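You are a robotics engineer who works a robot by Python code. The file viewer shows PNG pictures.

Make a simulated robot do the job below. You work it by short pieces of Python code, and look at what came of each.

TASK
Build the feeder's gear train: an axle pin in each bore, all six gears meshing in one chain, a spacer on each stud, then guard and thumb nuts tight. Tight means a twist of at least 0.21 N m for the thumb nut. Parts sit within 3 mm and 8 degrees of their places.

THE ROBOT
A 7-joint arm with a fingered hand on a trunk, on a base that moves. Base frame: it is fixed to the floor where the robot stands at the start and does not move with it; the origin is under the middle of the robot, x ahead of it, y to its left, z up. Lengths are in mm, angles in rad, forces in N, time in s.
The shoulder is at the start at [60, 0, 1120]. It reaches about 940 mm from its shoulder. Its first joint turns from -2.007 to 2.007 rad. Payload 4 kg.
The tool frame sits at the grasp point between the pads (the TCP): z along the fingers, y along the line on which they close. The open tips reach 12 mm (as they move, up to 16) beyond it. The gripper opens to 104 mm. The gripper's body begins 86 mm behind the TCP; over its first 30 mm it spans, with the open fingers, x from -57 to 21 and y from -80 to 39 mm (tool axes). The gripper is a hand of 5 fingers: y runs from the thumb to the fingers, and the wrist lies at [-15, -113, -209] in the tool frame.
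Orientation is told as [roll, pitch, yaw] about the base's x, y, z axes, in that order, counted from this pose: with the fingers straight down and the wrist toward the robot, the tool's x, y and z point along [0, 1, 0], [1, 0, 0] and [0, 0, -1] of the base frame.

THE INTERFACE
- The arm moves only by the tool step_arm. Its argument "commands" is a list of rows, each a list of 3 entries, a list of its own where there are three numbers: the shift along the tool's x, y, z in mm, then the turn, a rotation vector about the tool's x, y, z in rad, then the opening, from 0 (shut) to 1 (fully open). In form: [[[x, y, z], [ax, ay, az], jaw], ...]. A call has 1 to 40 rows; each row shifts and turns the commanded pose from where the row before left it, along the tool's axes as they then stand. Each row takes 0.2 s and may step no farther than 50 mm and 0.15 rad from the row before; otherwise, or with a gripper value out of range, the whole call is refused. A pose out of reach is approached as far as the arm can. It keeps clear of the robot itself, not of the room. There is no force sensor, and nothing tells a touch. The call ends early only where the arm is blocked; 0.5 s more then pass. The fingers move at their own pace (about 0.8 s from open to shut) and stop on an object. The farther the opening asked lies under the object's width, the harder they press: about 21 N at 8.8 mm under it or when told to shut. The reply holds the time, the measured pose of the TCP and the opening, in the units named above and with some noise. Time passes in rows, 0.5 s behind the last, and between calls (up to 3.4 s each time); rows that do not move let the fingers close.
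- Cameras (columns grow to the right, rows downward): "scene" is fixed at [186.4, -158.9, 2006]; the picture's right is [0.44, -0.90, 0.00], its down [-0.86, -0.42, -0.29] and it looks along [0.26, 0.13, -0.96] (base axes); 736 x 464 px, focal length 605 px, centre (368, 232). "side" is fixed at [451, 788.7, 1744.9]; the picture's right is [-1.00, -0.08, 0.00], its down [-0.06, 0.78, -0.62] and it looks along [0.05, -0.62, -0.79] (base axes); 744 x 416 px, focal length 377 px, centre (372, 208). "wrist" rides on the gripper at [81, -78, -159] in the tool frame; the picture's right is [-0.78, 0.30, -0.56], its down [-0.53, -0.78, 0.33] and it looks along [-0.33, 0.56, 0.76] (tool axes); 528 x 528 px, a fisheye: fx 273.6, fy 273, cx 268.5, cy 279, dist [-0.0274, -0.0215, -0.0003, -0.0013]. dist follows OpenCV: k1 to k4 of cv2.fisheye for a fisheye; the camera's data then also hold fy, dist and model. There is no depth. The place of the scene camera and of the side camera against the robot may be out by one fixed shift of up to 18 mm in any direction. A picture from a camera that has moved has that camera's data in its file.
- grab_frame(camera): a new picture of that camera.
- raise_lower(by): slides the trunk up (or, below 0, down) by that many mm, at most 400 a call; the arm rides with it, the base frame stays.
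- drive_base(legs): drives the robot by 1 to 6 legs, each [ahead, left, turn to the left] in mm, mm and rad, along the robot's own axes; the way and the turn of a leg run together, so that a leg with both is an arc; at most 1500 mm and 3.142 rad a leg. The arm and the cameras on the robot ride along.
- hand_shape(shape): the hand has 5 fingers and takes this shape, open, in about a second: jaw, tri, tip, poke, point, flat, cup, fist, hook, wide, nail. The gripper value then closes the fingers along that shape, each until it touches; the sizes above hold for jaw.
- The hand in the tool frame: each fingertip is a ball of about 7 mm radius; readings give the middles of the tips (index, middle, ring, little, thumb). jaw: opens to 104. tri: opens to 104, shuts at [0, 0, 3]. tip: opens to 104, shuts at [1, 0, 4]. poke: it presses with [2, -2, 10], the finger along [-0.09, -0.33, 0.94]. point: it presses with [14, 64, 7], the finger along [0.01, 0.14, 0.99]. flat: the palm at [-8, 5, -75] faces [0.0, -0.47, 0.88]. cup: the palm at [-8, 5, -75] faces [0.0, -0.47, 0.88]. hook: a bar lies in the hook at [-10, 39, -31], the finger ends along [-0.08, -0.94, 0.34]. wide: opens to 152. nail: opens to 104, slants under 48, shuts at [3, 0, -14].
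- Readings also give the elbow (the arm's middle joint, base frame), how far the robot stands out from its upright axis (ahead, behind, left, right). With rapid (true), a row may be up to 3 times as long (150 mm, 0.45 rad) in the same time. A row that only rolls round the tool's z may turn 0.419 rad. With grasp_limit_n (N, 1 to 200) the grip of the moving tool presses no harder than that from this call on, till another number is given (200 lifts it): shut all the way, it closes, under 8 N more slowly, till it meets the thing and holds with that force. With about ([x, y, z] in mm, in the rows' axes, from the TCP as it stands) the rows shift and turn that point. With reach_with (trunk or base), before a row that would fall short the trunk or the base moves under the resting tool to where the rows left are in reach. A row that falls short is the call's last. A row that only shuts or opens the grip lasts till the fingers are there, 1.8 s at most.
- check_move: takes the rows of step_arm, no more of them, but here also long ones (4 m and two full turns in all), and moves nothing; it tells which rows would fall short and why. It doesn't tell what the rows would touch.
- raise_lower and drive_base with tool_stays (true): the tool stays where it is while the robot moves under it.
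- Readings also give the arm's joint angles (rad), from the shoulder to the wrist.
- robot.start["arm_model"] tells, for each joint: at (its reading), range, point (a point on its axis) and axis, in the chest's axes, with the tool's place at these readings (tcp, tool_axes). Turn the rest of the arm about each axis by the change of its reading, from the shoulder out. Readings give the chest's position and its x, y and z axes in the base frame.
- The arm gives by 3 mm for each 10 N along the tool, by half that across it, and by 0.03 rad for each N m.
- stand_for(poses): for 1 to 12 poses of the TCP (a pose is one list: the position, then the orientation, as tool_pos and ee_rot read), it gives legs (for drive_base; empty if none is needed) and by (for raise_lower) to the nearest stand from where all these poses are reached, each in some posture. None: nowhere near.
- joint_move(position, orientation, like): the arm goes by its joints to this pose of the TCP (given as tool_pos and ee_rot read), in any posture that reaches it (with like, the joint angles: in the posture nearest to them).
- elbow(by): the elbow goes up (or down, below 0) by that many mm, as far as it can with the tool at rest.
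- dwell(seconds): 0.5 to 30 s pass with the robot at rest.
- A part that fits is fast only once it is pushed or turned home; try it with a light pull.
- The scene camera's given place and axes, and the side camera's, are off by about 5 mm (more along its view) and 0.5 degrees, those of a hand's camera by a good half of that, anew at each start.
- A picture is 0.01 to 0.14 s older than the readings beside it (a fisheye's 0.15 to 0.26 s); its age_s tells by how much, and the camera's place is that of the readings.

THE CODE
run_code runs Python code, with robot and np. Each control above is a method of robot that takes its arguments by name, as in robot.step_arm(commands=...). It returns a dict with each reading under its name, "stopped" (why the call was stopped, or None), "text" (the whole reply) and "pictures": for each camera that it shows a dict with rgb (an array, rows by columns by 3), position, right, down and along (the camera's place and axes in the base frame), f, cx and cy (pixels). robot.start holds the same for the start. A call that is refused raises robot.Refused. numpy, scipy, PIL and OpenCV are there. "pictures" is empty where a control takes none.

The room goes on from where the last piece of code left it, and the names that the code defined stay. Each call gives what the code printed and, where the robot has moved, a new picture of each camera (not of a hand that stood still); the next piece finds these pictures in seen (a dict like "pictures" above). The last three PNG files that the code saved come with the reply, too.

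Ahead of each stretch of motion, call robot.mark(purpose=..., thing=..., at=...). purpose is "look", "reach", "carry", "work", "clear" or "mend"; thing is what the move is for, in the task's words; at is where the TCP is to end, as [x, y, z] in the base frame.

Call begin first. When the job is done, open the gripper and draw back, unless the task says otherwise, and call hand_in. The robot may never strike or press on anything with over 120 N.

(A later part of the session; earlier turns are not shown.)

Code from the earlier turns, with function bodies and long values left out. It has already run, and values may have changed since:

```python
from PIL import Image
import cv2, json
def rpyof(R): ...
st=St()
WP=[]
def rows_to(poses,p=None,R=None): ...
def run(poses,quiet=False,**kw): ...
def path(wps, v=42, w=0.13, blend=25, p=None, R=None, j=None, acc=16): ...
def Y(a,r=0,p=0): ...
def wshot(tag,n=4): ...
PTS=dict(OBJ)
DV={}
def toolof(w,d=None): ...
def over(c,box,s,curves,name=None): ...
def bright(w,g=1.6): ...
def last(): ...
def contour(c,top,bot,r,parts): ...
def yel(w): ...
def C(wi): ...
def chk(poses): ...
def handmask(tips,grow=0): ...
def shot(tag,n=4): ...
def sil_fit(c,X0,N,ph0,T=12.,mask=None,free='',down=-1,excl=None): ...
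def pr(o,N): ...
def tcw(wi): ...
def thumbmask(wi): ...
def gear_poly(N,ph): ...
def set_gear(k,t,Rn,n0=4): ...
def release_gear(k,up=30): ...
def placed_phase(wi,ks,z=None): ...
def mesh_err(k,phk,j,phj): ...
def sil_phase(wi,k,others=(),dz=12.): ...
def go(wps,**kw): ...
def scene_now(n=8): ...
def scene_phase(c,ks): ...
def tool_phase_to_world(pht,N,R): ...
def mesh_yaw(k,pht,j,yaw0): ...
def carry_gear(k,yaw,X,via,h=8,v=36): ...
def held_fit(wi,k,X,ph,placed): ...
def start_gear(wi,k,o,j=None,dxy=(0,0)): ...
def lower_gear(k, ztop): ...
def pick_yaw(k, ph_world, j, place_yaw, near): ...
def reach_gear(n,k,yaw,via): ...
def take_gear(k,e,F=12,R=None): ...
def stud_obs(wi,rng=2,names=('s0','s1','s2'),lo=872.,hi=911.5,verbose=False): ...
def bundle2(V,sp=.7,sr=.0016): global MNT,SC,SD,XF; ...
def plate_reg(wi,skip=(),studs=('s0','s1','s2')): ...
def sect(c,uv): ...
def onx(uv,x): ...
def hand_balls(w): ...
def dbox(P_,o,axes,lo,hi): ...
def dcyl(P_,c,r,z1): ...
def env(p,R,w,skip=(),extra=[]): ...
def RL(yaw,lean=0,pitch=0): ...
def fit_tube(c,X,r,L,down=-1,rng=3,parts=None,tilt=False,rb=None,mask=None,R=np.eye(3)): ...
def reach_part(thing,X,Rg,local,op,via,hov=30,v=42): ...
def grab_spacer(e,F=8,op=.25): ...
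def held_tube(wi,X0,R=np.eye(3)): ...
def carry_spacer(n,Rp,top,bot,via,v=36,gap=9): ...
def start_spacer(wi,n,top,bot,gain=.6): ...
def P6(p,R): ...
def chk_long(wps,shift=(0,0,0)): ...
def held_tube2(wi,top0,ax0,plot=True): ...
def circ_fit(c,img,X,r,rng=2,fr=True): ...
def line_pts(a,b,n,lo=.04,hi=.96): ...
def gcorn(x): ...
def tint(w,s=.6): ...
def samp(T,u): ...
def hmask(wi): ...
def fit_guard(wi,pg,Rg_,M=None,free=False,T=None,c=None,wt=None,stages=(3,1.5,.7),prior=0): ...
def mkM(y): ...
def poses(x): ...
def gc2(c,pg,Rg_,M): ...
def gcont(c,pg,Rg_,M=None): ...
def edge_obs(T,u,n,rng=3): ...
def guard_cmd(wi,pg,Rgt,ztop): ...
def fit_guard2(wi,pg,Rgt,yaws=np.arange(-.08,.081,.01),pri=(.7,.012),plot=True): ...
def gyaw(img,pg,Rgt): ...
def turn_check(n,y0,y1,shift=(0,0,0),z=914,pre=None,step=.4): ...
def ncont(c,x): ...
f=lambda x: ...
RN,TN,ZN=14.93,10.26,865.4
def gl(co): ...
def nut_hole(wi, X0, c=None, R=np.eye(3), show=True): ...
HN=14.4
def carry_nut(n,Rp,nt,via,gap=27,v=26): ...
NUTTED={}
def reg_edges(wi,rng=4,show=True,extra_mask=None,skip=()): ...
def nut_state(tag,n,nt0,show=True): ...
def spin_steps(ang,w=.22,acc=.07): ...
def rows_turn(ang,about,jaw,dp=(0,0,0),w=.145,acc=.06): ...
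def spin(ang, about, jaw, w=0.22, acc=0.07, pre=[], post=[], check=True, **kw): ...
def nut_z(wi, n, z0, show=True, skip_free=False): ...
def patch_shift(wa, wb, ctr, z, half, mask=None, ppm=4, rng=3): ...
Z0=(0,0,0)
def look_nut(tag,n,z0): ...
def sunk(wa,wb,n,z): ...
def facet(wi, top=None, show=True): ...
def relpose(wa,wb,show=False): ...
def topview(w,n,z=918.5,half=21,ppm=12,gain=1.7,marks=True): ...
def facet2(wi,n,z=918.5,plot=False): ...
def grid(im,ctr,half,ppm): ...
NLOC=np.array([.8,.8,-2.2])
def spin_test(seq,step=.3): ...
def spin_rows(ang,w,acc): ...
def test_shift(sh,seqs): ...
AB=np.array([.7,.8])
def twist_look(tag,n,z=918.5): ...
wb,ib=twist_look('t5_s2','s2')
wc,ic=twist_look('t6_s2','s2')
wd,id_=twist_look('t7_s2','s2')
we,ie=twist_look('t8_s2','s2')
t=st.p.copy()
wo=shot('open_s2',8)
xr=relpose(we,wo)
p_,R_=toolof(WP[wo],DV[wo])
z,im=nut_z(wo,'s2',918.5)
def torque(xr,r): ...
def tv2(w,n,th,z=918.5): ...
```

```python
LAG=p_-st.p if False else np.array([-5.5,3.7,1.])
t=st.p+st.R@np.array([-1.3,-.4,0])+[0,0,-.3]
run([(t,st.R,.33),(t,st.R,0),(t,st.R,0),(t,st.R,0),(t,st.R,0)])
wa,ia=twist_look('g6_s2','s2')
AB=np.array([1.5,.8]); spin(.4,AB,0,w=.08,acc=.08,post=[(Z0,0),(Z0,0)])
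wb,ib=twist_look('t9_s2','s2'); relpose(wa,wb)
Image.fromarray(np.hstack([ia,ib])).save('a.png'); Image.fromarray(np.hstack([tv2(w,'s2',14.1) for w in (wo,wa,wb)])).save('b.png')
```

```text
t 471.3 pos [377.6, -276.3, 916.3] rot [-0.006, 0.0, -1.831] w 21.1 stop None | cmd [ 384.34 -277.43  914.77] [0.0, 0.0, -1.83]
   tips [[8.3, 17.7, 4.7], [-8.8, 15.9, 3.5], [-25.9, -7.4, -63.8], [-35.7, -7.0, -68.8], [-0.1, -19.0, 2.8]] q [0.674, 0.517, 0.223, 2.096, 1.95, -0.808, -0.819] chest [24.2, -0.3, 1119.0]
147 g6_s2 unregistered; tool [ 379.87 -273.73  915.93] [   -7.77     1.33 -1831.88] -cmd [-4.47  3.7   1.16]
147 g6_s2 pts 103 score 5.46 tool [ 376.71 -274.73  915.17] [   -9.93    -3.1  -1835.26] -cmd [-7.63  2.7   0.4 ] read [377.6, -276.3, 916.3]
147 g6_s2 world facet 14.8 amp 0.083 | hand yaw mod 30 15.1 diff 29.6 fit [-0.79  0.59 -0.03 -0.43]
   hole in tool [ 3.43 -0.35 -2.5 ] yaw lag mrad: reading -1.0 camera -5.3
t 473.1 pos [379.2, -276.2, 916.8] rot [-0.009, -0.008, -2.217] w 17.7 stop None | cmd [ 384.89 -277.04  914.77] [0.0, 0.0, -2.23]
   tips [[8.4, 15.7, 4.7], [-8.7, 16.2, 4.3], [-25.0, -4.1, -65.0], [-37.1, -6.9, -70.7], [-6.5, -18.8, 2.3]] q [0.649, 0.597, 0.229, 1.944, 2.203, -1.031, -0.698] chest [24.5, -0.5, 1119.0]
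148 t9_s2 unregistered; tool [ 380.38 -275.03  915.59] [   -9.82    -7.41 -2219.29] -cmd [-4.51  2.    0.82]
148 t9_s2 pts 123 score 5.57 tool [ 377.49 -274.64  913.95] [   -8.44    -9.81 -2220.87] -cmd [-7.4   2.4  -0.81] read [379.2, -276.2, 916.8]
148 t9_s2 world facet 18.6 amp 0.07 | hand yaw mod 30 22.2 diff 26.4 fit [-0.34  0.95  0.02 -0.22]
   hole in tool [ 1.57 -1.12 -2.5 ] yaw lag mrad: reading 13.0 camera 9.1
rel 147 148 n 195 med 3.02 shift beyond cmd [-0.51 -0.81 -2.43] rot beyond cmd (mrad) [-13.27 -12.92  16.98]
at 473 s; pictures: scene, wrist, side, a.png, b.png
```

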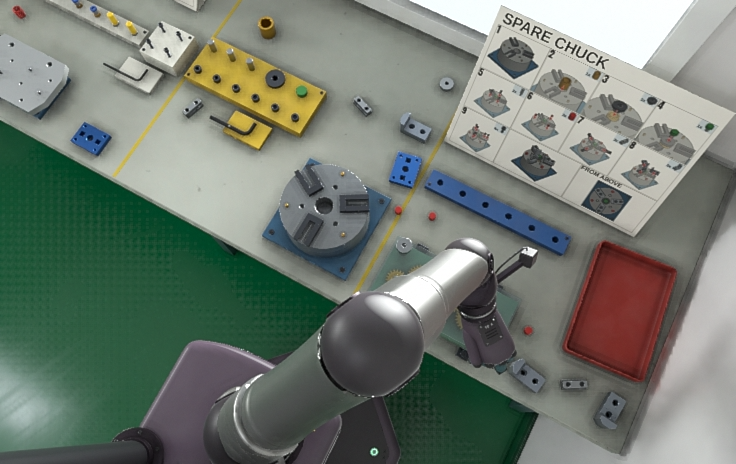

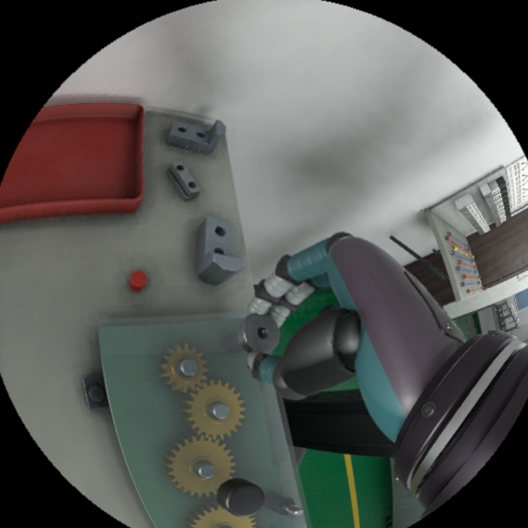

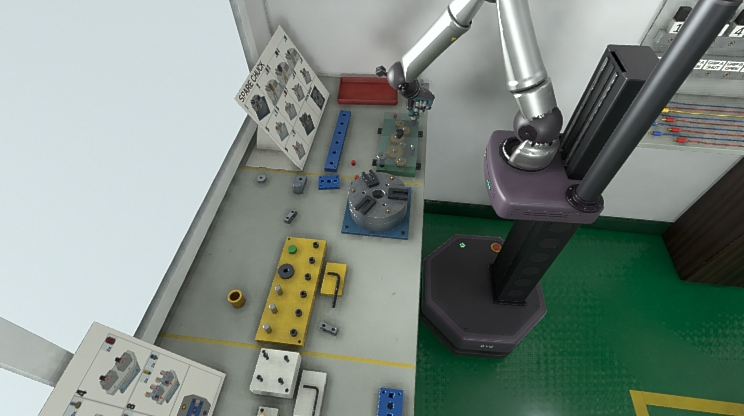

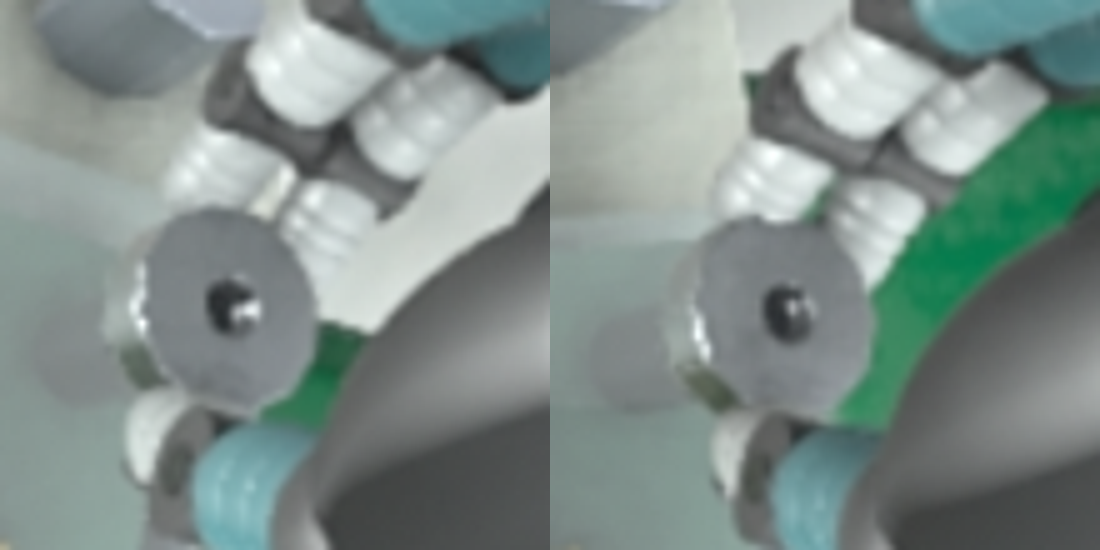

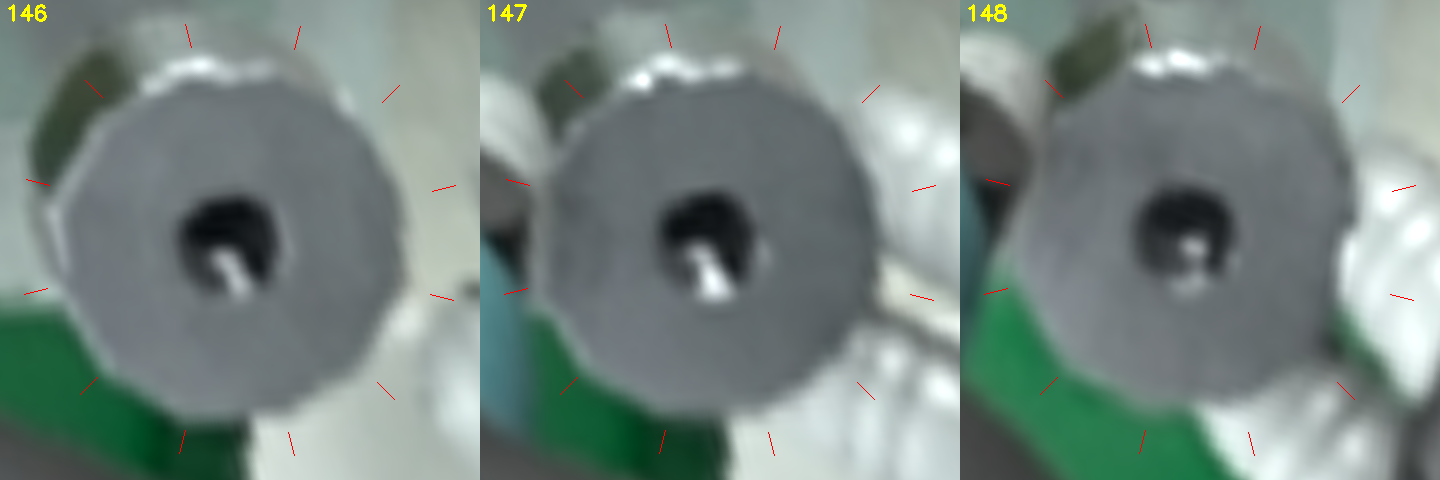

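```python
t=st.p.copy(); run([(t,st.R,.3),(t,st.R,.43),(t,st.R,.43),(t,st.R,.43)])
wo2=shot('open2_s2',8); xr=relpose(wb,wo2); torque(xr,[1.6,-1.1])
p_,R_=toolof(WP[wo2],DV[wo2]); DV[wo2][:3]+=.6*(st.p+[-6,3.5,0]-p_)*[1,1,0]; reg_edges(wo2,2.4,show=False,skip=('s2',)); z,im=nut_z(wo2,'s2',918.5); facet2(wo2,'s2')
Image.fromarray(np.hstack([tv2(w,'s2',14.1) for w in (wo,wb,wo2)])).save('b.png')
```

```text
t 475.1 pos [380.0, -274.4, 917.2] rot [-0.008, -0.005, -2.227] w 43.3 stop None | cmd [ 384.89 -277.04  914.77] [0.0, 0.0, -2.23]
   tips [[7.6, 28.1, 4.0], [-9.7, 28.9, 4.4], [-24.8, -6.0, -55.5], [-36.4, -8.6, -62.9], [-0.2, -30.2, 2.7]] q [0.651, 0.597, 0.229, 1.941, 2.211, -1.035, -0.698] chest [24.5, -0.2, 1119.0]
149 open2_s2 unregistered; tool [ 380.14 -274.8   917.81] [  -10.39    -5.9  -2228.88] -cmd [-4.75  2.24  3.05]
rel 148 149 n 183 med 0.1 shift beyond cmd [-0.27  0.67  0.35] rot beyond cmd (mrad) [ 1.84 -0.76 -8.67]
hand torque 0.289 side force [4.2 2.4] about the stud 0.297
149 open2_s2 pts 124 score 5.2 tool [ 378.25 -274.5   917.12] [  -11.57    -6.95 -2227.28] -cmd [-6.64  2.54  2.35] read [380.0, -274.4, 917.2]
149 open2_s2 yaw -2.23 nut top [920.19  -0.38] spacer foot [-0.94 -0.85] in tool [ 1.72 -0.02 -3.09]
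149 open2_s2 world facet 20.6 amp 0.028 | hand yaw mod 30 22.2 diff 28.3 fit [-1.31  0.31  0.12 -0.21]
at 475 s; pictures: scene, wrist, side, b.png
```

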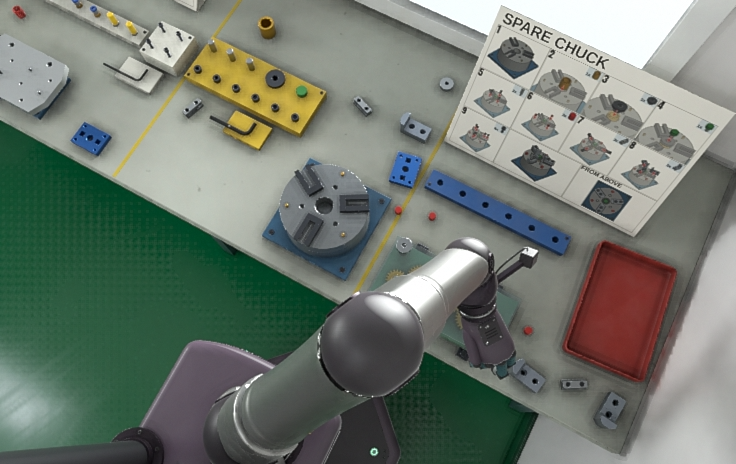

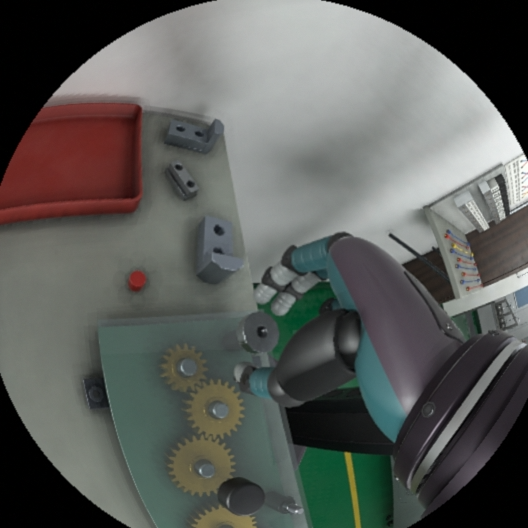

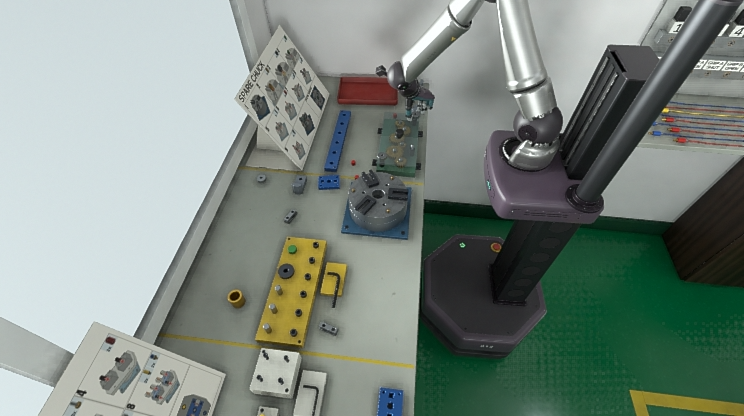

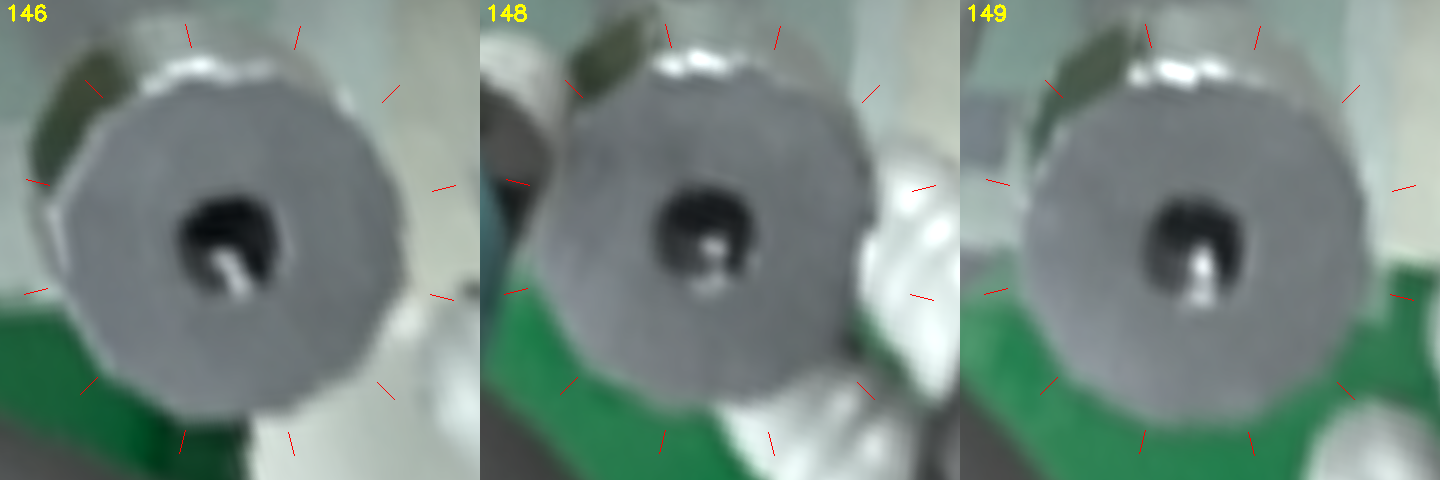

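```python
NUTTED['s2']=918.5
COFF=np.array([-4.8,2.2,1.1])
N1=np.r_[PTS['n1'][:2],ZN]; print(N1)
Rg=Y(-.7); gk=N1-Rg@NLOC-COFF; p0=st.p.copy()
wps=[(p0+[0,0,45],st.R,.42),((450,-215,985),Y(-1.9),.42),((620,-70,1000),Y(-1.25),.42),((780,30,975),Y(-.8),.42),(gk+[-8,8,62],Rg,.42),(gk+[0,3,32],Rg,.42)]
ps=path(wps,v=42,w=.14,acc=12,blend=18); print(len(ps),[env(p+COFF,R,44,skip=('table','sp0','sp1','knob','n1')) for p,R,j in ps[8:]])
full=ps+[(gk,Rg,0),(gk+[-8,8,60],Rg,0),((780,25,975),Y(-.6),0),((600,-60,995),Y(-.1),0),((440,-115,985),Y(.4),0),((390,-124,950),Y(.6),0),((390,-124,917),Y(.6),0)]
rows=rows_to([(np.array(a,float),b,c) for a,b,c in full])+[[[0,0,0],[0,0,1.25],0]]*3
print(robot.check_move(commands=rows)['text'])
```

```text
[857.24  14.12 865.4 ]
19 [(np.float64(124.1), 'support'), (np.float64(90.2), 'support'), (np.float64(59.2), 'support'), (np.float64(48.7), 'support'), (np.float64(51.1), 'poster'), (np.float64(32.1), 'poster'), (np.float64(25.8), 'poster'), (np.float64(14.8), 'poster'), (np.float64(0.4), 'poster'), (np.float64(3.5), 'poster'), (np.float64(8.1), 'poster')]
would fall short: row 25, 26, 27 (row 25: joint 7 at its end (1 is at the shoulder); short by 57.0 mm and 0.192 rad; another posture of the arm reaches the last pose; with reach_with the robot looks for a place from which the rows are in reach)
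fingertips at the last pose, as now bent (base frame): [[356.0, -129.0, 914.0], [356.0, -112.0, 914.0], [392.0, -97.0, 973.0], [393.0, -86.0, 980.0], [415.0, -122.0, 915.0]]
at 475 s; pictures: scene, wrist, side
```

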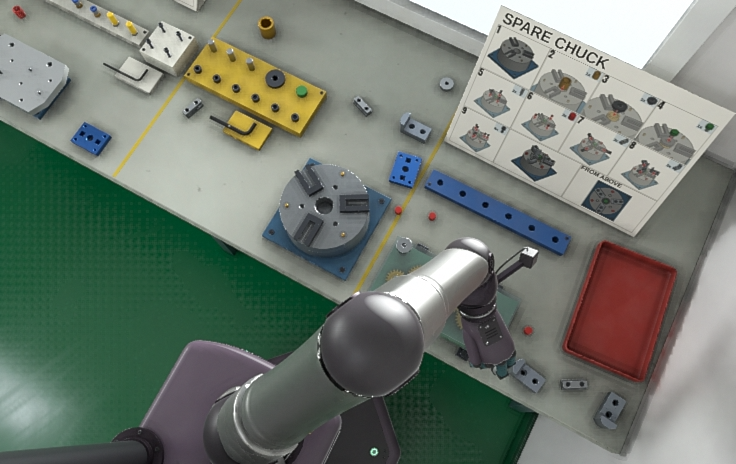

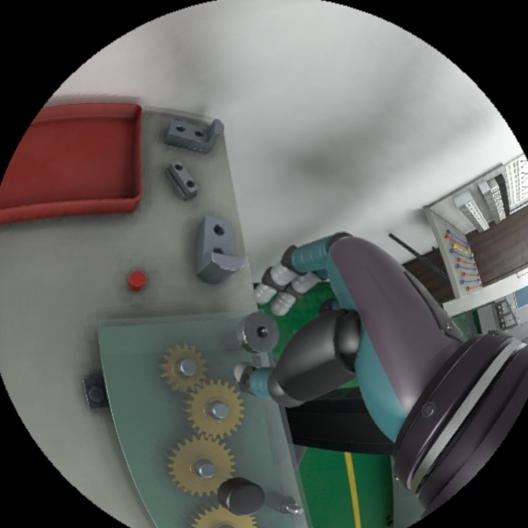

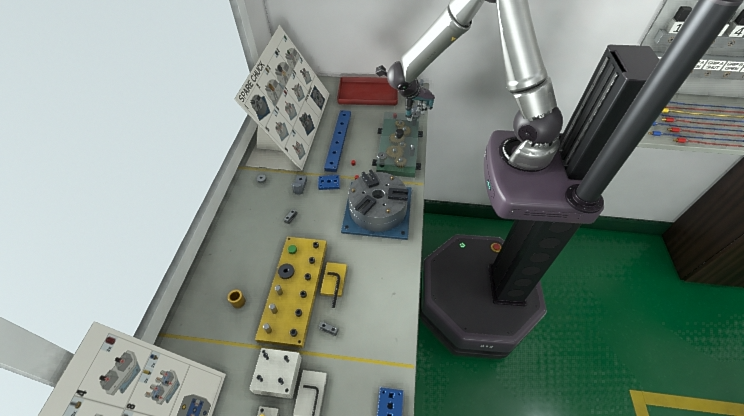

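```python
g1=N1+[0,0,-2.2]
for yw in (-.9,-.7,-.5,-.3):
    print(yw,[(h,[env(g1+[0,dy,h],Y(yw),44,skip=('table','sp0','sp1','knob','n1'))[0].item() for dy in (0,8,16,24)]) for h in (0,15,25,35,50,80)])
for yw in (-.7,-.5):
  for yp in (-.7,-.3,0,.3):
    Rg=Y(yw); gk=N1-Rg@NLOC-COFF
    full=[(p0+[0,0,45],st.R),((450,-215,985),Y(-1.9)),((620,-40,1000),Y(-1.25)),((780,60,965),Rg),(gk+[-5,26,50],Rg),(gk+[0,0,20],Rg),(gk,Rg),(gk+[0,26,50],Rg),((780,55,965),Rg),((600,-40,995),Y((yw+yp)/2)),((440,-115,985),Y(yp)),((390,-124,950),Y(yp)),((390,-124,917),Y(yp))]
    rows=rows_to([(np.array(a,float),b,.4) for a,b in full]); a=yp+3.2; k=int(a/.27)+1
    print(yw,yp,robot.check_move(commands=rows+[[[0,0,0],[0,0,a/k],0]]*k+[[[0,0,0],[0,0,-.55],0]]*11)['text'].split('fingertips')[0][:160].strip())
```

```text
-0.9 [(0, [15.1, 20.6, 25.1, 30.6]), (15, [10.4, 14.5, 20.0, 26.2]), (25, [6.1, 10.9, 17.0, 23.7]), (35, [2.0, 7.8, 14.5, 21.7]), (50, [-2.8, 4.4, 12.0, 19.8]), (80, [-5.1, 2.9, 10.9, 18.9])]
-0.7 [(0, [16.5, 21.6, 27.6, 30.2]), (15, [10.9, 17.0, 23.7, 29.1]), (25, [7.8, 14.5, 20.1, 25.9]), (35, [5.3, 11.4, 16.8, 23.0]), (50, [0.9, 6.1, 12.6, 19.6]), (80, [-7.0, 1.0, 9.0, 16.9])]
-0.5 [(0, [14.5, 21.1, 27.0, 27.4]), (15, [10.9, 18.3, 24.7, 27.4]), (25, [9.3, 15.6, 22.0, 27.5]), (35, [6.5, 12.8, 19.7, 27.0]), (50, [2.4, 9.7, 16.7, 22.9]), (80, [-4.6, 2.1, 9.5, 17.2])]
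-0.3 [(0, [11.6, 19.2, 25.8, 26.3]), (15, [10.4, 16.9, 24.0, 26.3]), (25, [7.7, 14.9, 22.4, 26.3]), (35, [5.8, 13.5, 21.3, 28.0]), (50, [4.9, 11.4, 18.3, 25.6]), (80, [-0.6, 7.4, 13.8, 20.8])]
-0.7 -0.7 every row is in reach
-0.7 -0.3 every row is in reach
-0.7 0 every row is in reach
-0.7 0.3 every row is in reach
-0.5 -0.7 every row is in reach
-0.5 -0.3 every row is in reach
-0.5 0 every row is in reach
-0.5 0.3 every row is in reach
at 475 s; pictures: scene, wrist, side
```

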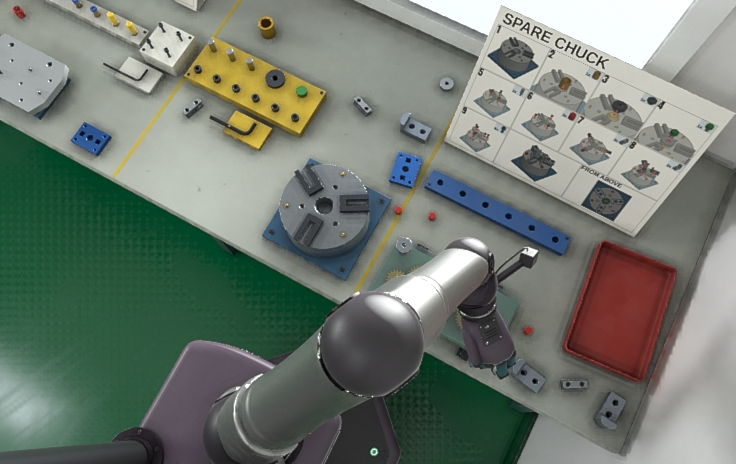

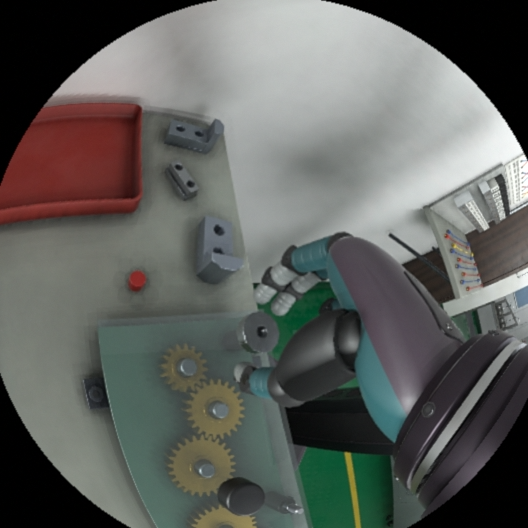

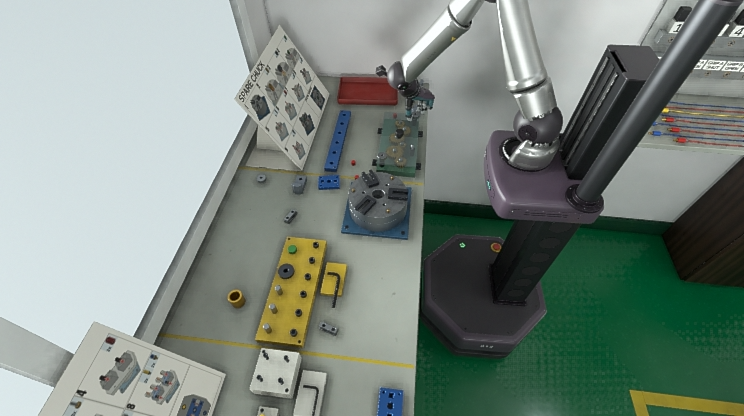

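```python
Rg=Y(-.6); gk=N1-Rg@NLOC-COFF
robot.mark(purpose='reach',thing='thumb nut',at=[float(x) for x in g1])
wps=[(p0+[0,0,45],st.R,.42),((450,-215,985),Y(-1.9),.42),((620,-30,1000),Y(-1.2),.42),((780,65,965),Rg,.42),(gk+[-6,34,58],Rg,.42),(gk+[0,11,27],Rg,.42)]
ps=path(wps,v=42,w=.14,acc=9,blend=14); print(len(ps),[env(p+COFF,R,44,skip=('table','sp0','sp1','knob','n1'))[0].item() for p,R,j in ps[8:]])
tx=robot.check_move(commands=rows_to(ps+[(gk,Rg,.42)]))['text']; assert 'every row' in tx,tx
run(ps+[ps[-1]])
wi=shot('hov_n1',6); c=C(wi)
t_,b_,im=fit_tube(c,N1,RN-.3,TN,rb=4.,rng=6); print(t_)
t_,rh=nut_hole(wi,t_); p_,R_=toolof(WP[wi],DV[wi]); print(t_,rh,R_.T@(t_-p_))
Image.fromarray(im).save('a.png')
```

```text
21 [158.7, 128.4, 102.6, 85.1, 81.1, 68.1, 56.5, 60.9, 41.4, 28.4, 21.2, 17.9, 16.0]
t 479.9 pos [854.9, 25.9, 887.0] rot [-0.009, 0.007, -0.604] w 43.7 stop None | cmd [860.93  22.71 889.1 ] [0.0, 0.0, -0.6]
   tips [[7.6, 28.1, 4.0], [-9.7, 28.9, 4.4], [-24.8, -6.0, -55.5], [-35.4, -8.4, -61.3], [-0.2, -30.2, 2.7]] q [0.049, 1.379, 0.646, 0.552, 1.888, -0.976, -2.002] chest [25.8, 1.3, 1119.4]
150 hov_n1 unregistered; tool [855.25  25.32 888.16] [  -7.36    8.32 -603.93] -cmd [-5.68  2.61 -0.94]
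[857.2   12.65 865.4 ]
[857.1   12.43 865.4 ] 4.035434769286047 [-9.4   9.03 22.75]
at 480 s; pictures: scene, wrist, side, a.png
```

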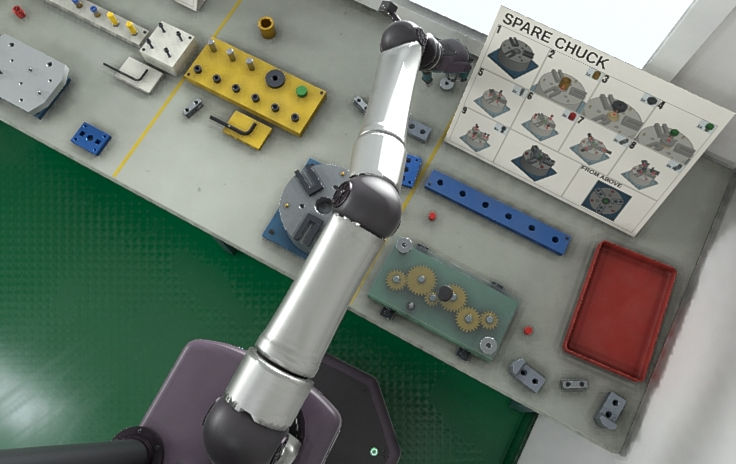

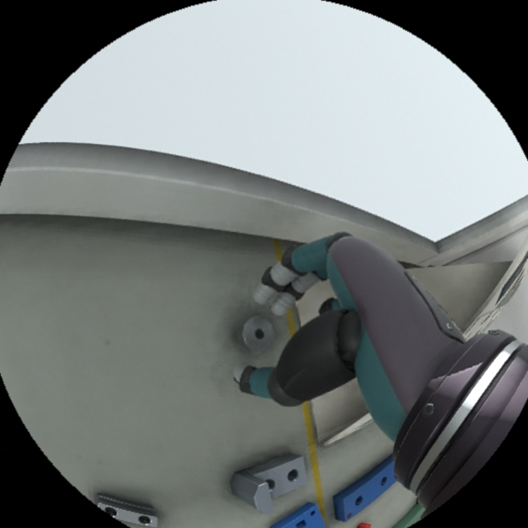

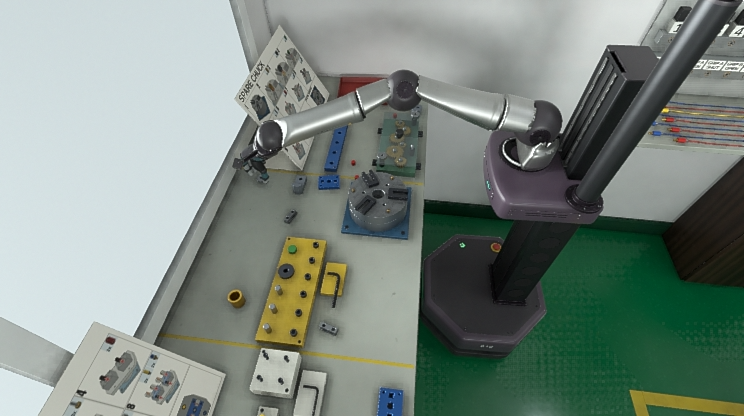

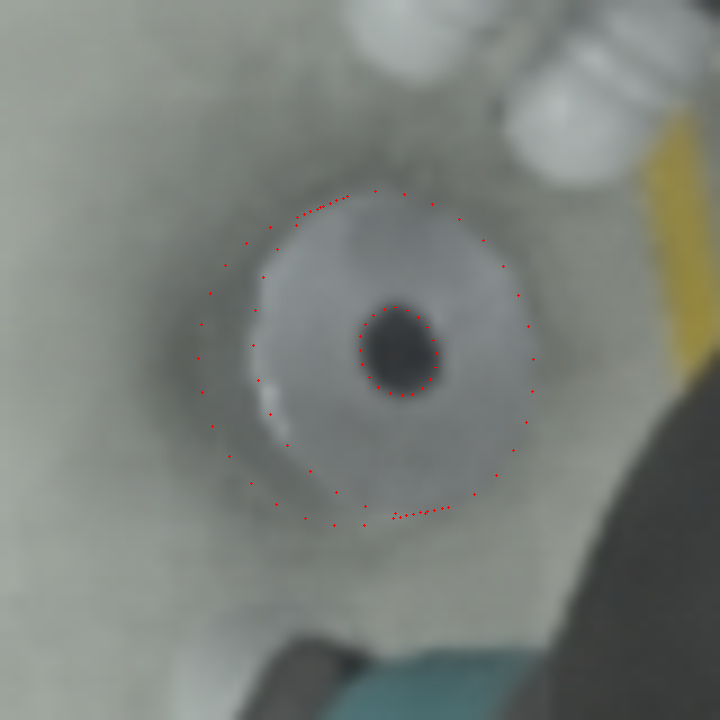

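```python
import inspect
print(st.p, rpyof(st.R) if hasattr(st,'R') else None, t_, p_)
```

```text
[860.93  22.71 889.1 ] [ 0.   0.  -0.6] [857.1   12.43 865.4 ] [855.25  25.32 888.16]
at 480 s; pictures: none, as the robot has not moved
```

```python
from PIL import Image
for cam in ('wrist','scene'):
    r=robot.grab_frame(camera=cam); im=r['pictures'][cam]['rgb']
    Image.fromarray(im).resize((im.shape[1]*2,im.shape[0]*2),Image.LANCZOS).save(cam+'.png')
print(r['text'][:600])
```

```text
taken
at 480 s; pictures: wrist.png, scene.png
```

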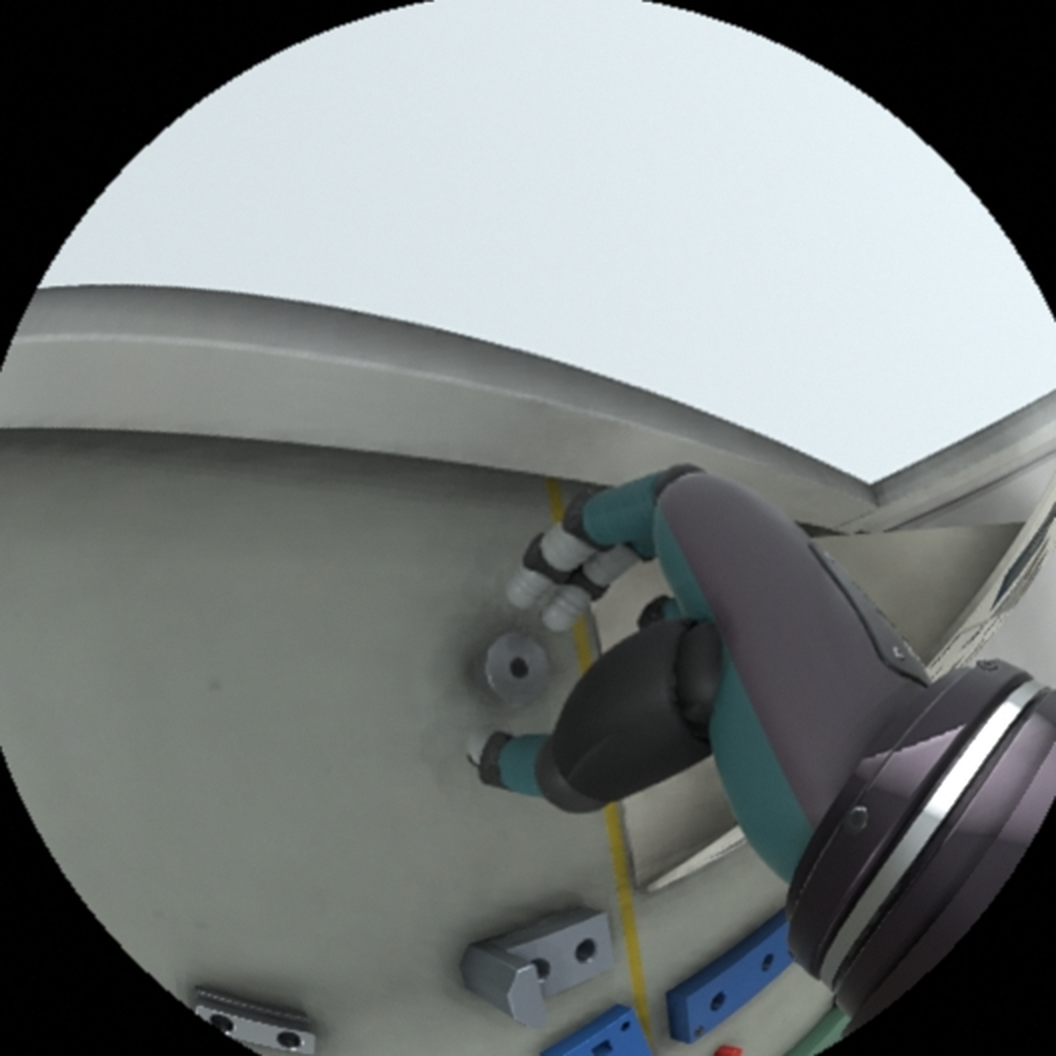

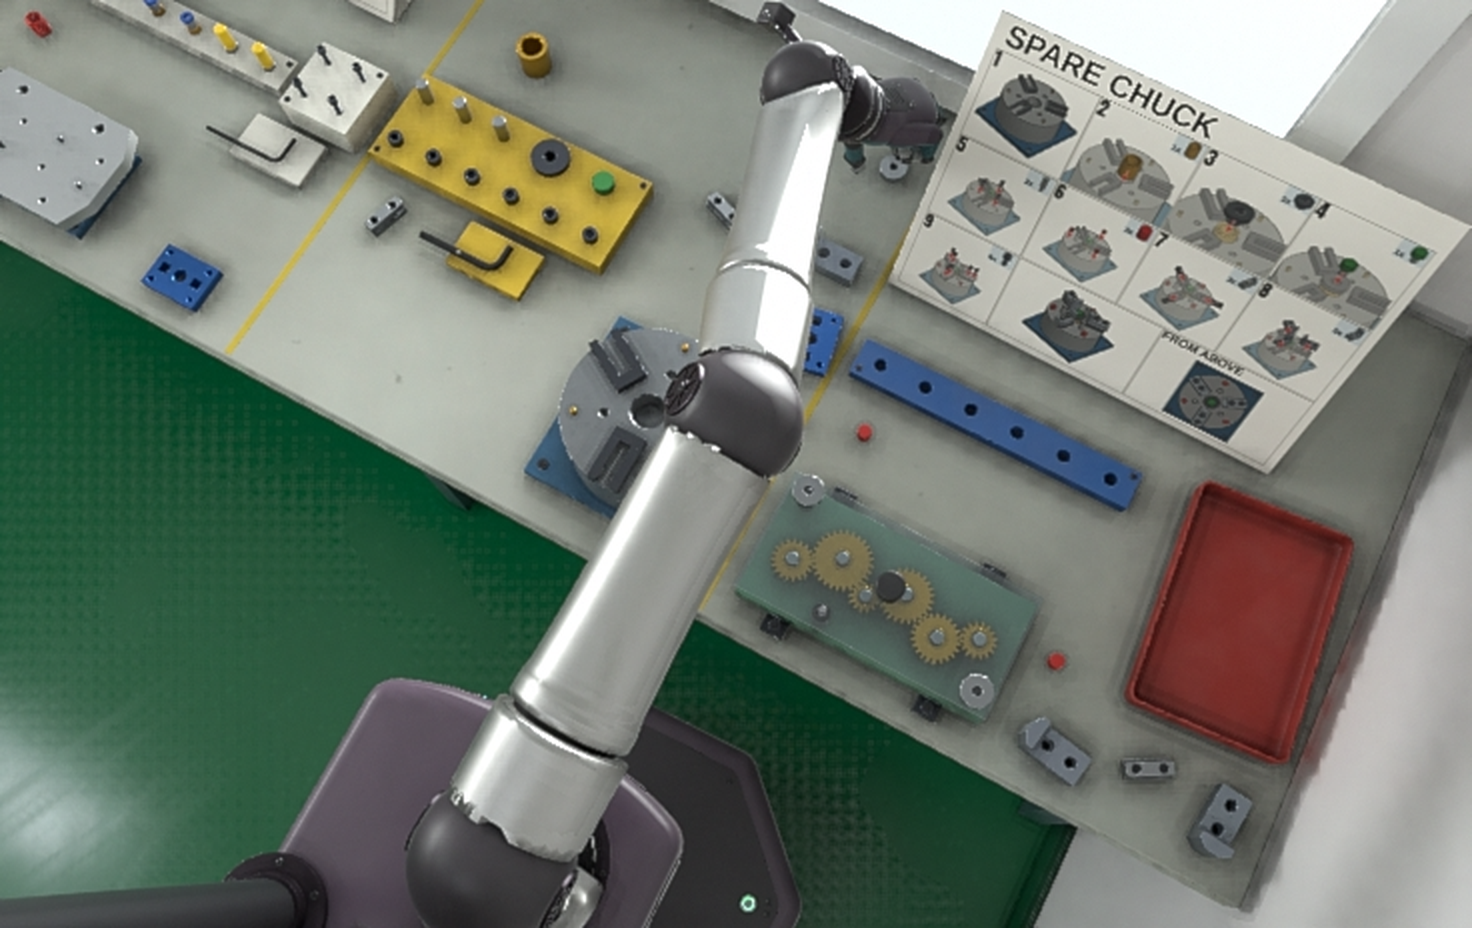

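```python
NLOC=np.array([.8,.8,-2.2]); e=R_@(R_.T@(t_-p_)-NLOC); t=st.p+e; off=p_-st.p
print('e',e,'t',t,'actual target',t+off)
ps=path([(t+[0,0,16],None,None),(t,None,None)],v=10,blend=4,acc=4)
for P_,Rr,j in ps: print(P_.round(1),env(P_+off,Rr,j*104,skip=('n1','sp0','sp1','knob')), env(P_+off,Rr,j*104,skip=('table','sp0','sp1','knob','poster','sill','support','glass')))
chk(ps)
```

```text
e [  0.71 -13.1  -24.94] t [861.64   9.61 864.16] actual target [855.96  12.22 863.21]
[861.1  19.7 887. ] (np.float64(14.4), 'poster') (np.float64(10.1), 'n1')
[861.4  13.6 882.9] (np.float64(11.2), 'poster') (np.float64(9.4), 'n1')
[861.6   9.6 875.2] (np.float64(10.7), 'poster') (np.float64(6.4), 'n1')
[861.6   9.6 867.8] (np.float64(4.3), 'table') (np.float64(5.4), 'n1')
[861.6   9.6 864.2] (np.float64(0.6), 'table') (np.float64(5.4), 'n1')
every row is in reach
fingertips at the last pose, as now bent (base frame): [[884.0, 2.0, 858.0], [875.0, -12.0, 858.0], [836.0, -5.0, 918.0], [829.0, -13.0, 924.0], [831.0, 29.0, 860.0]]
at 480 s; pictures: scene, wrist, side
```

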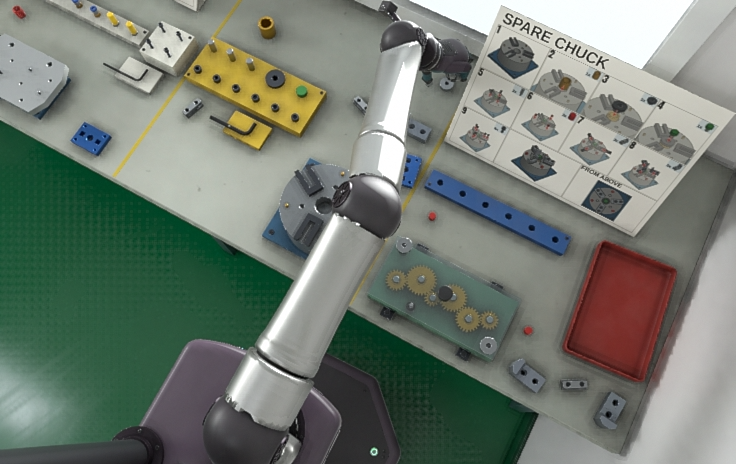

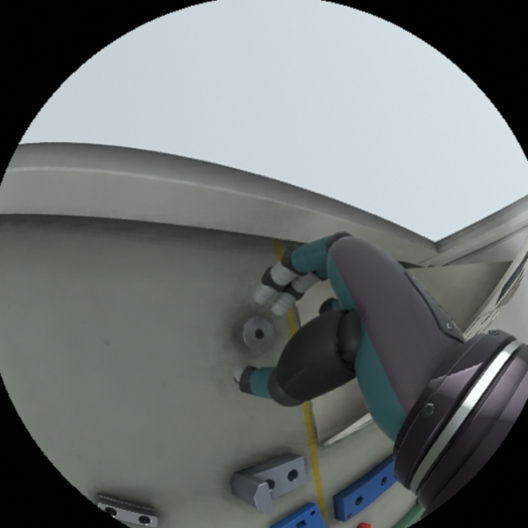

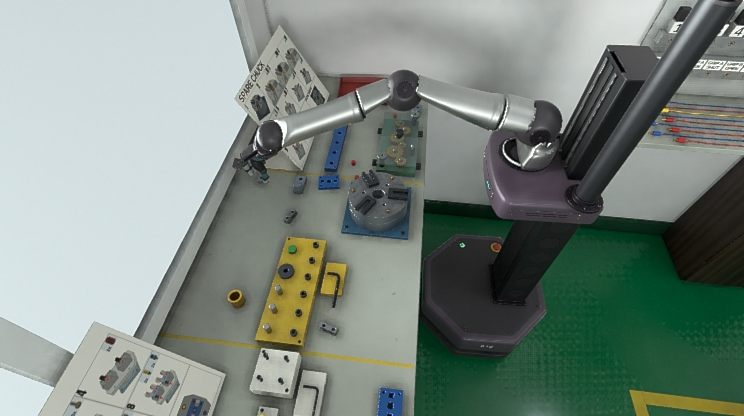

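```python
robot.mark(purpose='reach',thing='thumb nut',at=[float(v) for v in t])
r=run(ps+[ps[-1]])
w=wshot('n1 at',5); wi=last(); w['mask']=handmask(w['read']['fingertips']); DV[wi]=np.zeros(6)
h,rh=nut_hole(wi,NLOC,tcw(wi)); print('hole in tool',h,rh)
if np.linalg.norm(h[:2]-NLOC[:2])<2.5 and not r['stopped']:
    r=run([(st.p,st.R,j) for j in (.32,0,0,0)],grasp_limit_n=12)
    w=wshot('n1 held',5); wi=last(); w['mask']=handmask(w['read']['fingertips']); DV[wi]=np.zeros(6)
    nt,rh=nut_hole(wi,NLOC,tcw(wi)); print('held: hole in tool',nt,rh)
    print(r['text'])
over(bright(tcw(wi),1.5),(205,260,335,390),7,[(contour(tcw(wi),h,h+[0,0,TN],RN,[('t',-180,170,36),('b',10,170,14)])[0],(255,0,0))],'a.png')
```

```text
t 481.3 pos [857.0, 12.2, 862.5] rot [-0.006, 0.007, -0.605] w 43.7 stop None | cmd [861.64   9.61 864.16] [0.0, 0.0, -0.6]
   tips [[7.6, 28.1, 4.0], [-9.7, 28.9, 4.4], [-24.8, -6.0, -55.5], [-35.4, -8.4, -61.3], [-0.2, -30.2, 2.7]] q [0.066, 1.419, 0.641, 0.541, 1.874, -0.937, -2.0] chest [25.9, 1.3, 1119.4]
hole in tool [ 1.56 -1.17 -2.2 ] 3.8447771215475206
t 483.4 pos [856.8, 12.3, 862.4] rot [-0.006, 0.007, -0.605] w 22.0 stop None | cmd [861.64   9.61 864.16] [0.0, 0.0, -0.6]
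   tips [[9.4, 19.1, 4.3], [-8.7, 17.3, 3.9], [-25.5, -7.0, -60.5], [-35.3, -7.9, -67.6], [-0.4, -19.0, 3.3]] q [0.066, 1.419, 0.641, 0.541, 1.874, -0.937, -1.998] chest [25.8, 1.2, 1119.4]
held: hole in tool [ 1.65  0.72 -2.2 ] 4.041740139958548
clock: 483.4
tool_pos: [856.8, 12.3, 862.4]
ee_rot: [-0.006, 0.007, -0.605]
gripper_width: 22.0
shape: tri
fingertips: [[9.4, 19.1, 4.3], [-8.7, 17.3, 3.9], [-25.5, -7.0, -60.5], [-35.3, -7.9, -67.6], [-0.4, -19.0, 3.3]]
joint angles: [0.066, 1.419, 0.641, 0.541, 1.874, -0.937, -1.998]
elbow: [428.2, -23.7, 1171.4]
joints allow a turn about the tool's z of: [0.349, -0.698]
trunk travel left (down, up): [-700.0, 290.0]
robot x, y, heading: [21.8, -5.4, 0.0]
stands out: [880.0, 276.0, 276.0, 276.0]
chest position: [25.8, 1.2, 1119.4]
chest axes: [[1.0, 0.0, -0.0025], [0.0, 1.0, -0.0007], [0.0025, 0.0007, 1.0]]
at 483 s; pictures: scene, wrist, side, a.png
```

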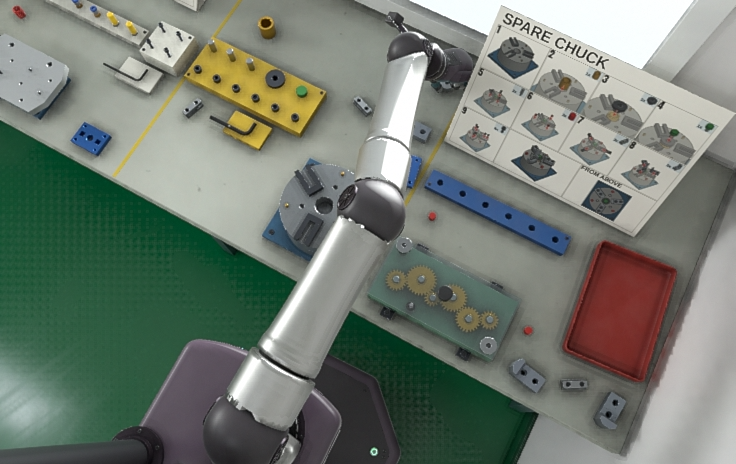

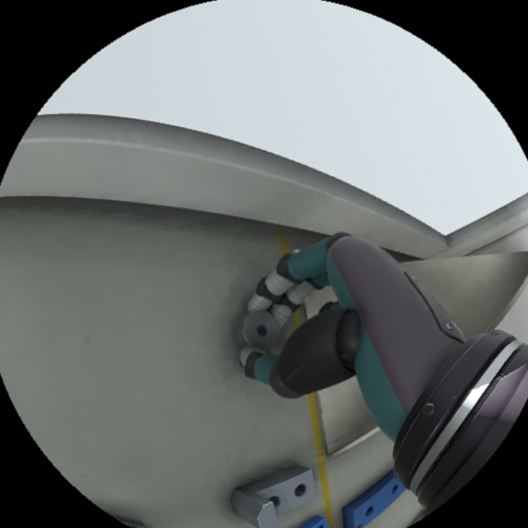

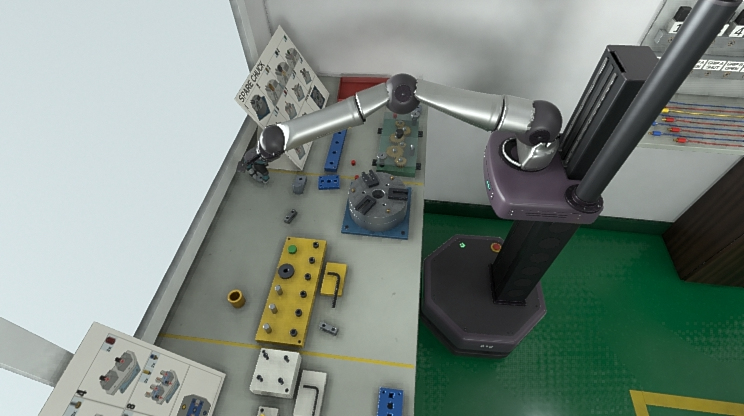

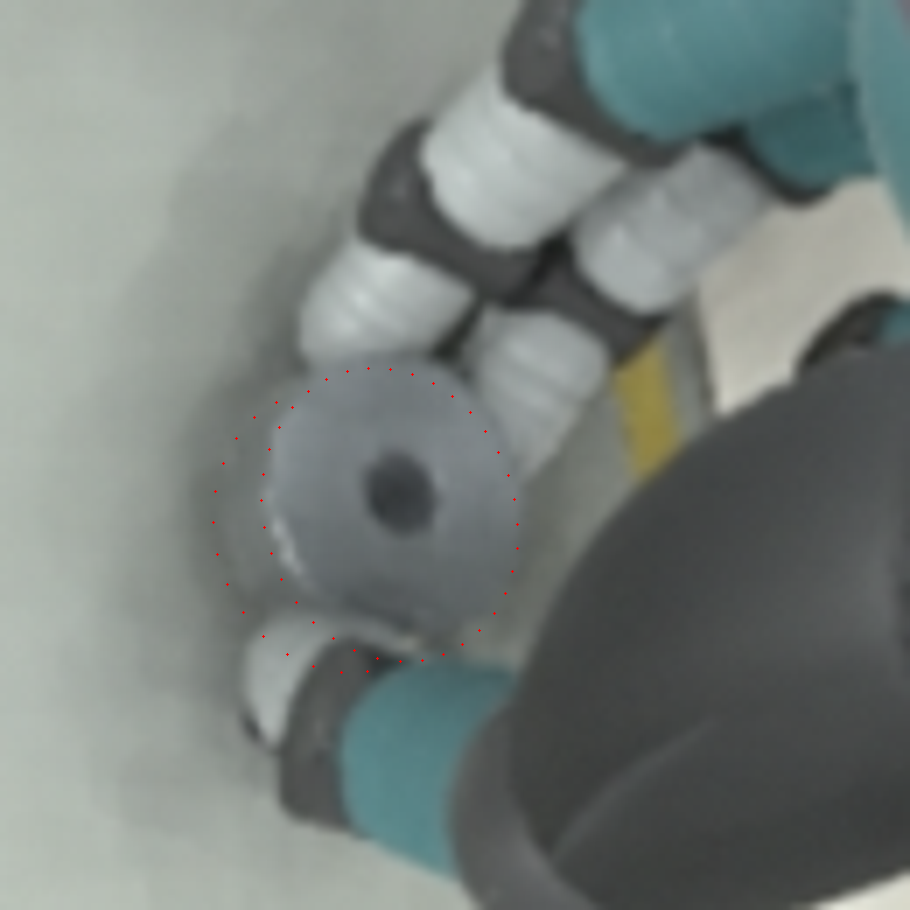

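```python
nt=np.array([1.9,.5,-2.6]); S=np.array([385.92,-122.55,913.3]); gk=st.p.copy()
Rp=Y(.2); th=S+[0,0,27+HN]-Rp@nt-COFF; print(th,COFF)
wps=[(gk+[0,4,16],None,None),(gk+[-12,34,52],None,None),((780,58,968),Y(-.5),None),((600,-35,1000),Y(-.15),None),((th[0]+25,th[1]+8,992),Rp,None),(th,Rp,None)]
ps=path(wps,v=40,blend=16,acc=9); ps+= [ps[-1]]*2
EX=[('chuck',(483,106,0),90,945),('gknob',(431,-170,0),15,926),('nut0',(480.4,-63,0),16,919)]
for P_,Rr,j in ps: print(P_.round(0),round(rpyof(Rr)[2],2),env(P_+off,Rr,24,skip=('n1','sp0','sp1','knob'),extra=EX))
chk(ps); print(len(ps))
```

```text
[ 390.61 -126.71  951.  ] [-4.8  2.2  1.1]
[862.  12. 873.] -0.6 (np.float64(9.1), 'table')
[859.  20. 888.] -0.6 (np.float64(13.7), 'poster')
[852.  36. 907.] -0.6 (np.float64(18.7), 'poster')
[830.  48. 931.] -0.57 (np.float64(26.8), 'poster')
[799.  54. 954.] -0.53 (np.float64(44.6), 'poster')
[766.  51. 971.] -0.47 (np.float64(62.6), 'jawtall')
[732.  33. 977.] -0.41 (np.float64(65.1), 'poster')
[698.  15. 983.] -0.34 (np.float64(77.0), 'support')
[663.  -2. 989.] -0.27 (np.float64(80.4), 'support')
[629. -20. 995.] -0.21 (np.float64(84.4), 'chuck')
[595. -37. 999.] -0.14 (np.float64(80.7), 'chuck')
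[559. -53. 998.] -0.07 (np.float64(77.1), 'nut0')
[524. -69. 997.] -0.01 (np.float64(65.8), 'nut0')
[489. -86. 995.] 0.06 (np.float64(64.0), 'nut0')
[ 453. -102.  994.] 0.13 (np.float64(63.3), 'nut0')
[ 422. -116.  991.] 0.19 (np.float64(62.8), 'gknob')
[ 404. -122.  973.] 0.2 (np.float64(45.3), 'gknob')
[ 395. -125.  958.] 0.2 (np.float64(34.8), 'gknob')
[ 391. -127.  951.] 0.2 (np.float64(31.2), 'gknob')
[ 391. -127.  951.] 0.2 (np.float64(31.2), 'gknob')
[ 391. -127.  951.] 0.2 (np.float64(31.2), 'gknob')
every row is in reach
fingertips at the last pose, as now bent (base frame): [[402.0, -112.0, 948.0], [404.0, -130.0, 948.0], [384.0, -150.0, 1013.0], [385.0, -161.0, 1019.0], [367.0, -128.0, 949.0]]
21
at 483 s; pictures: scene, wrist, side
```

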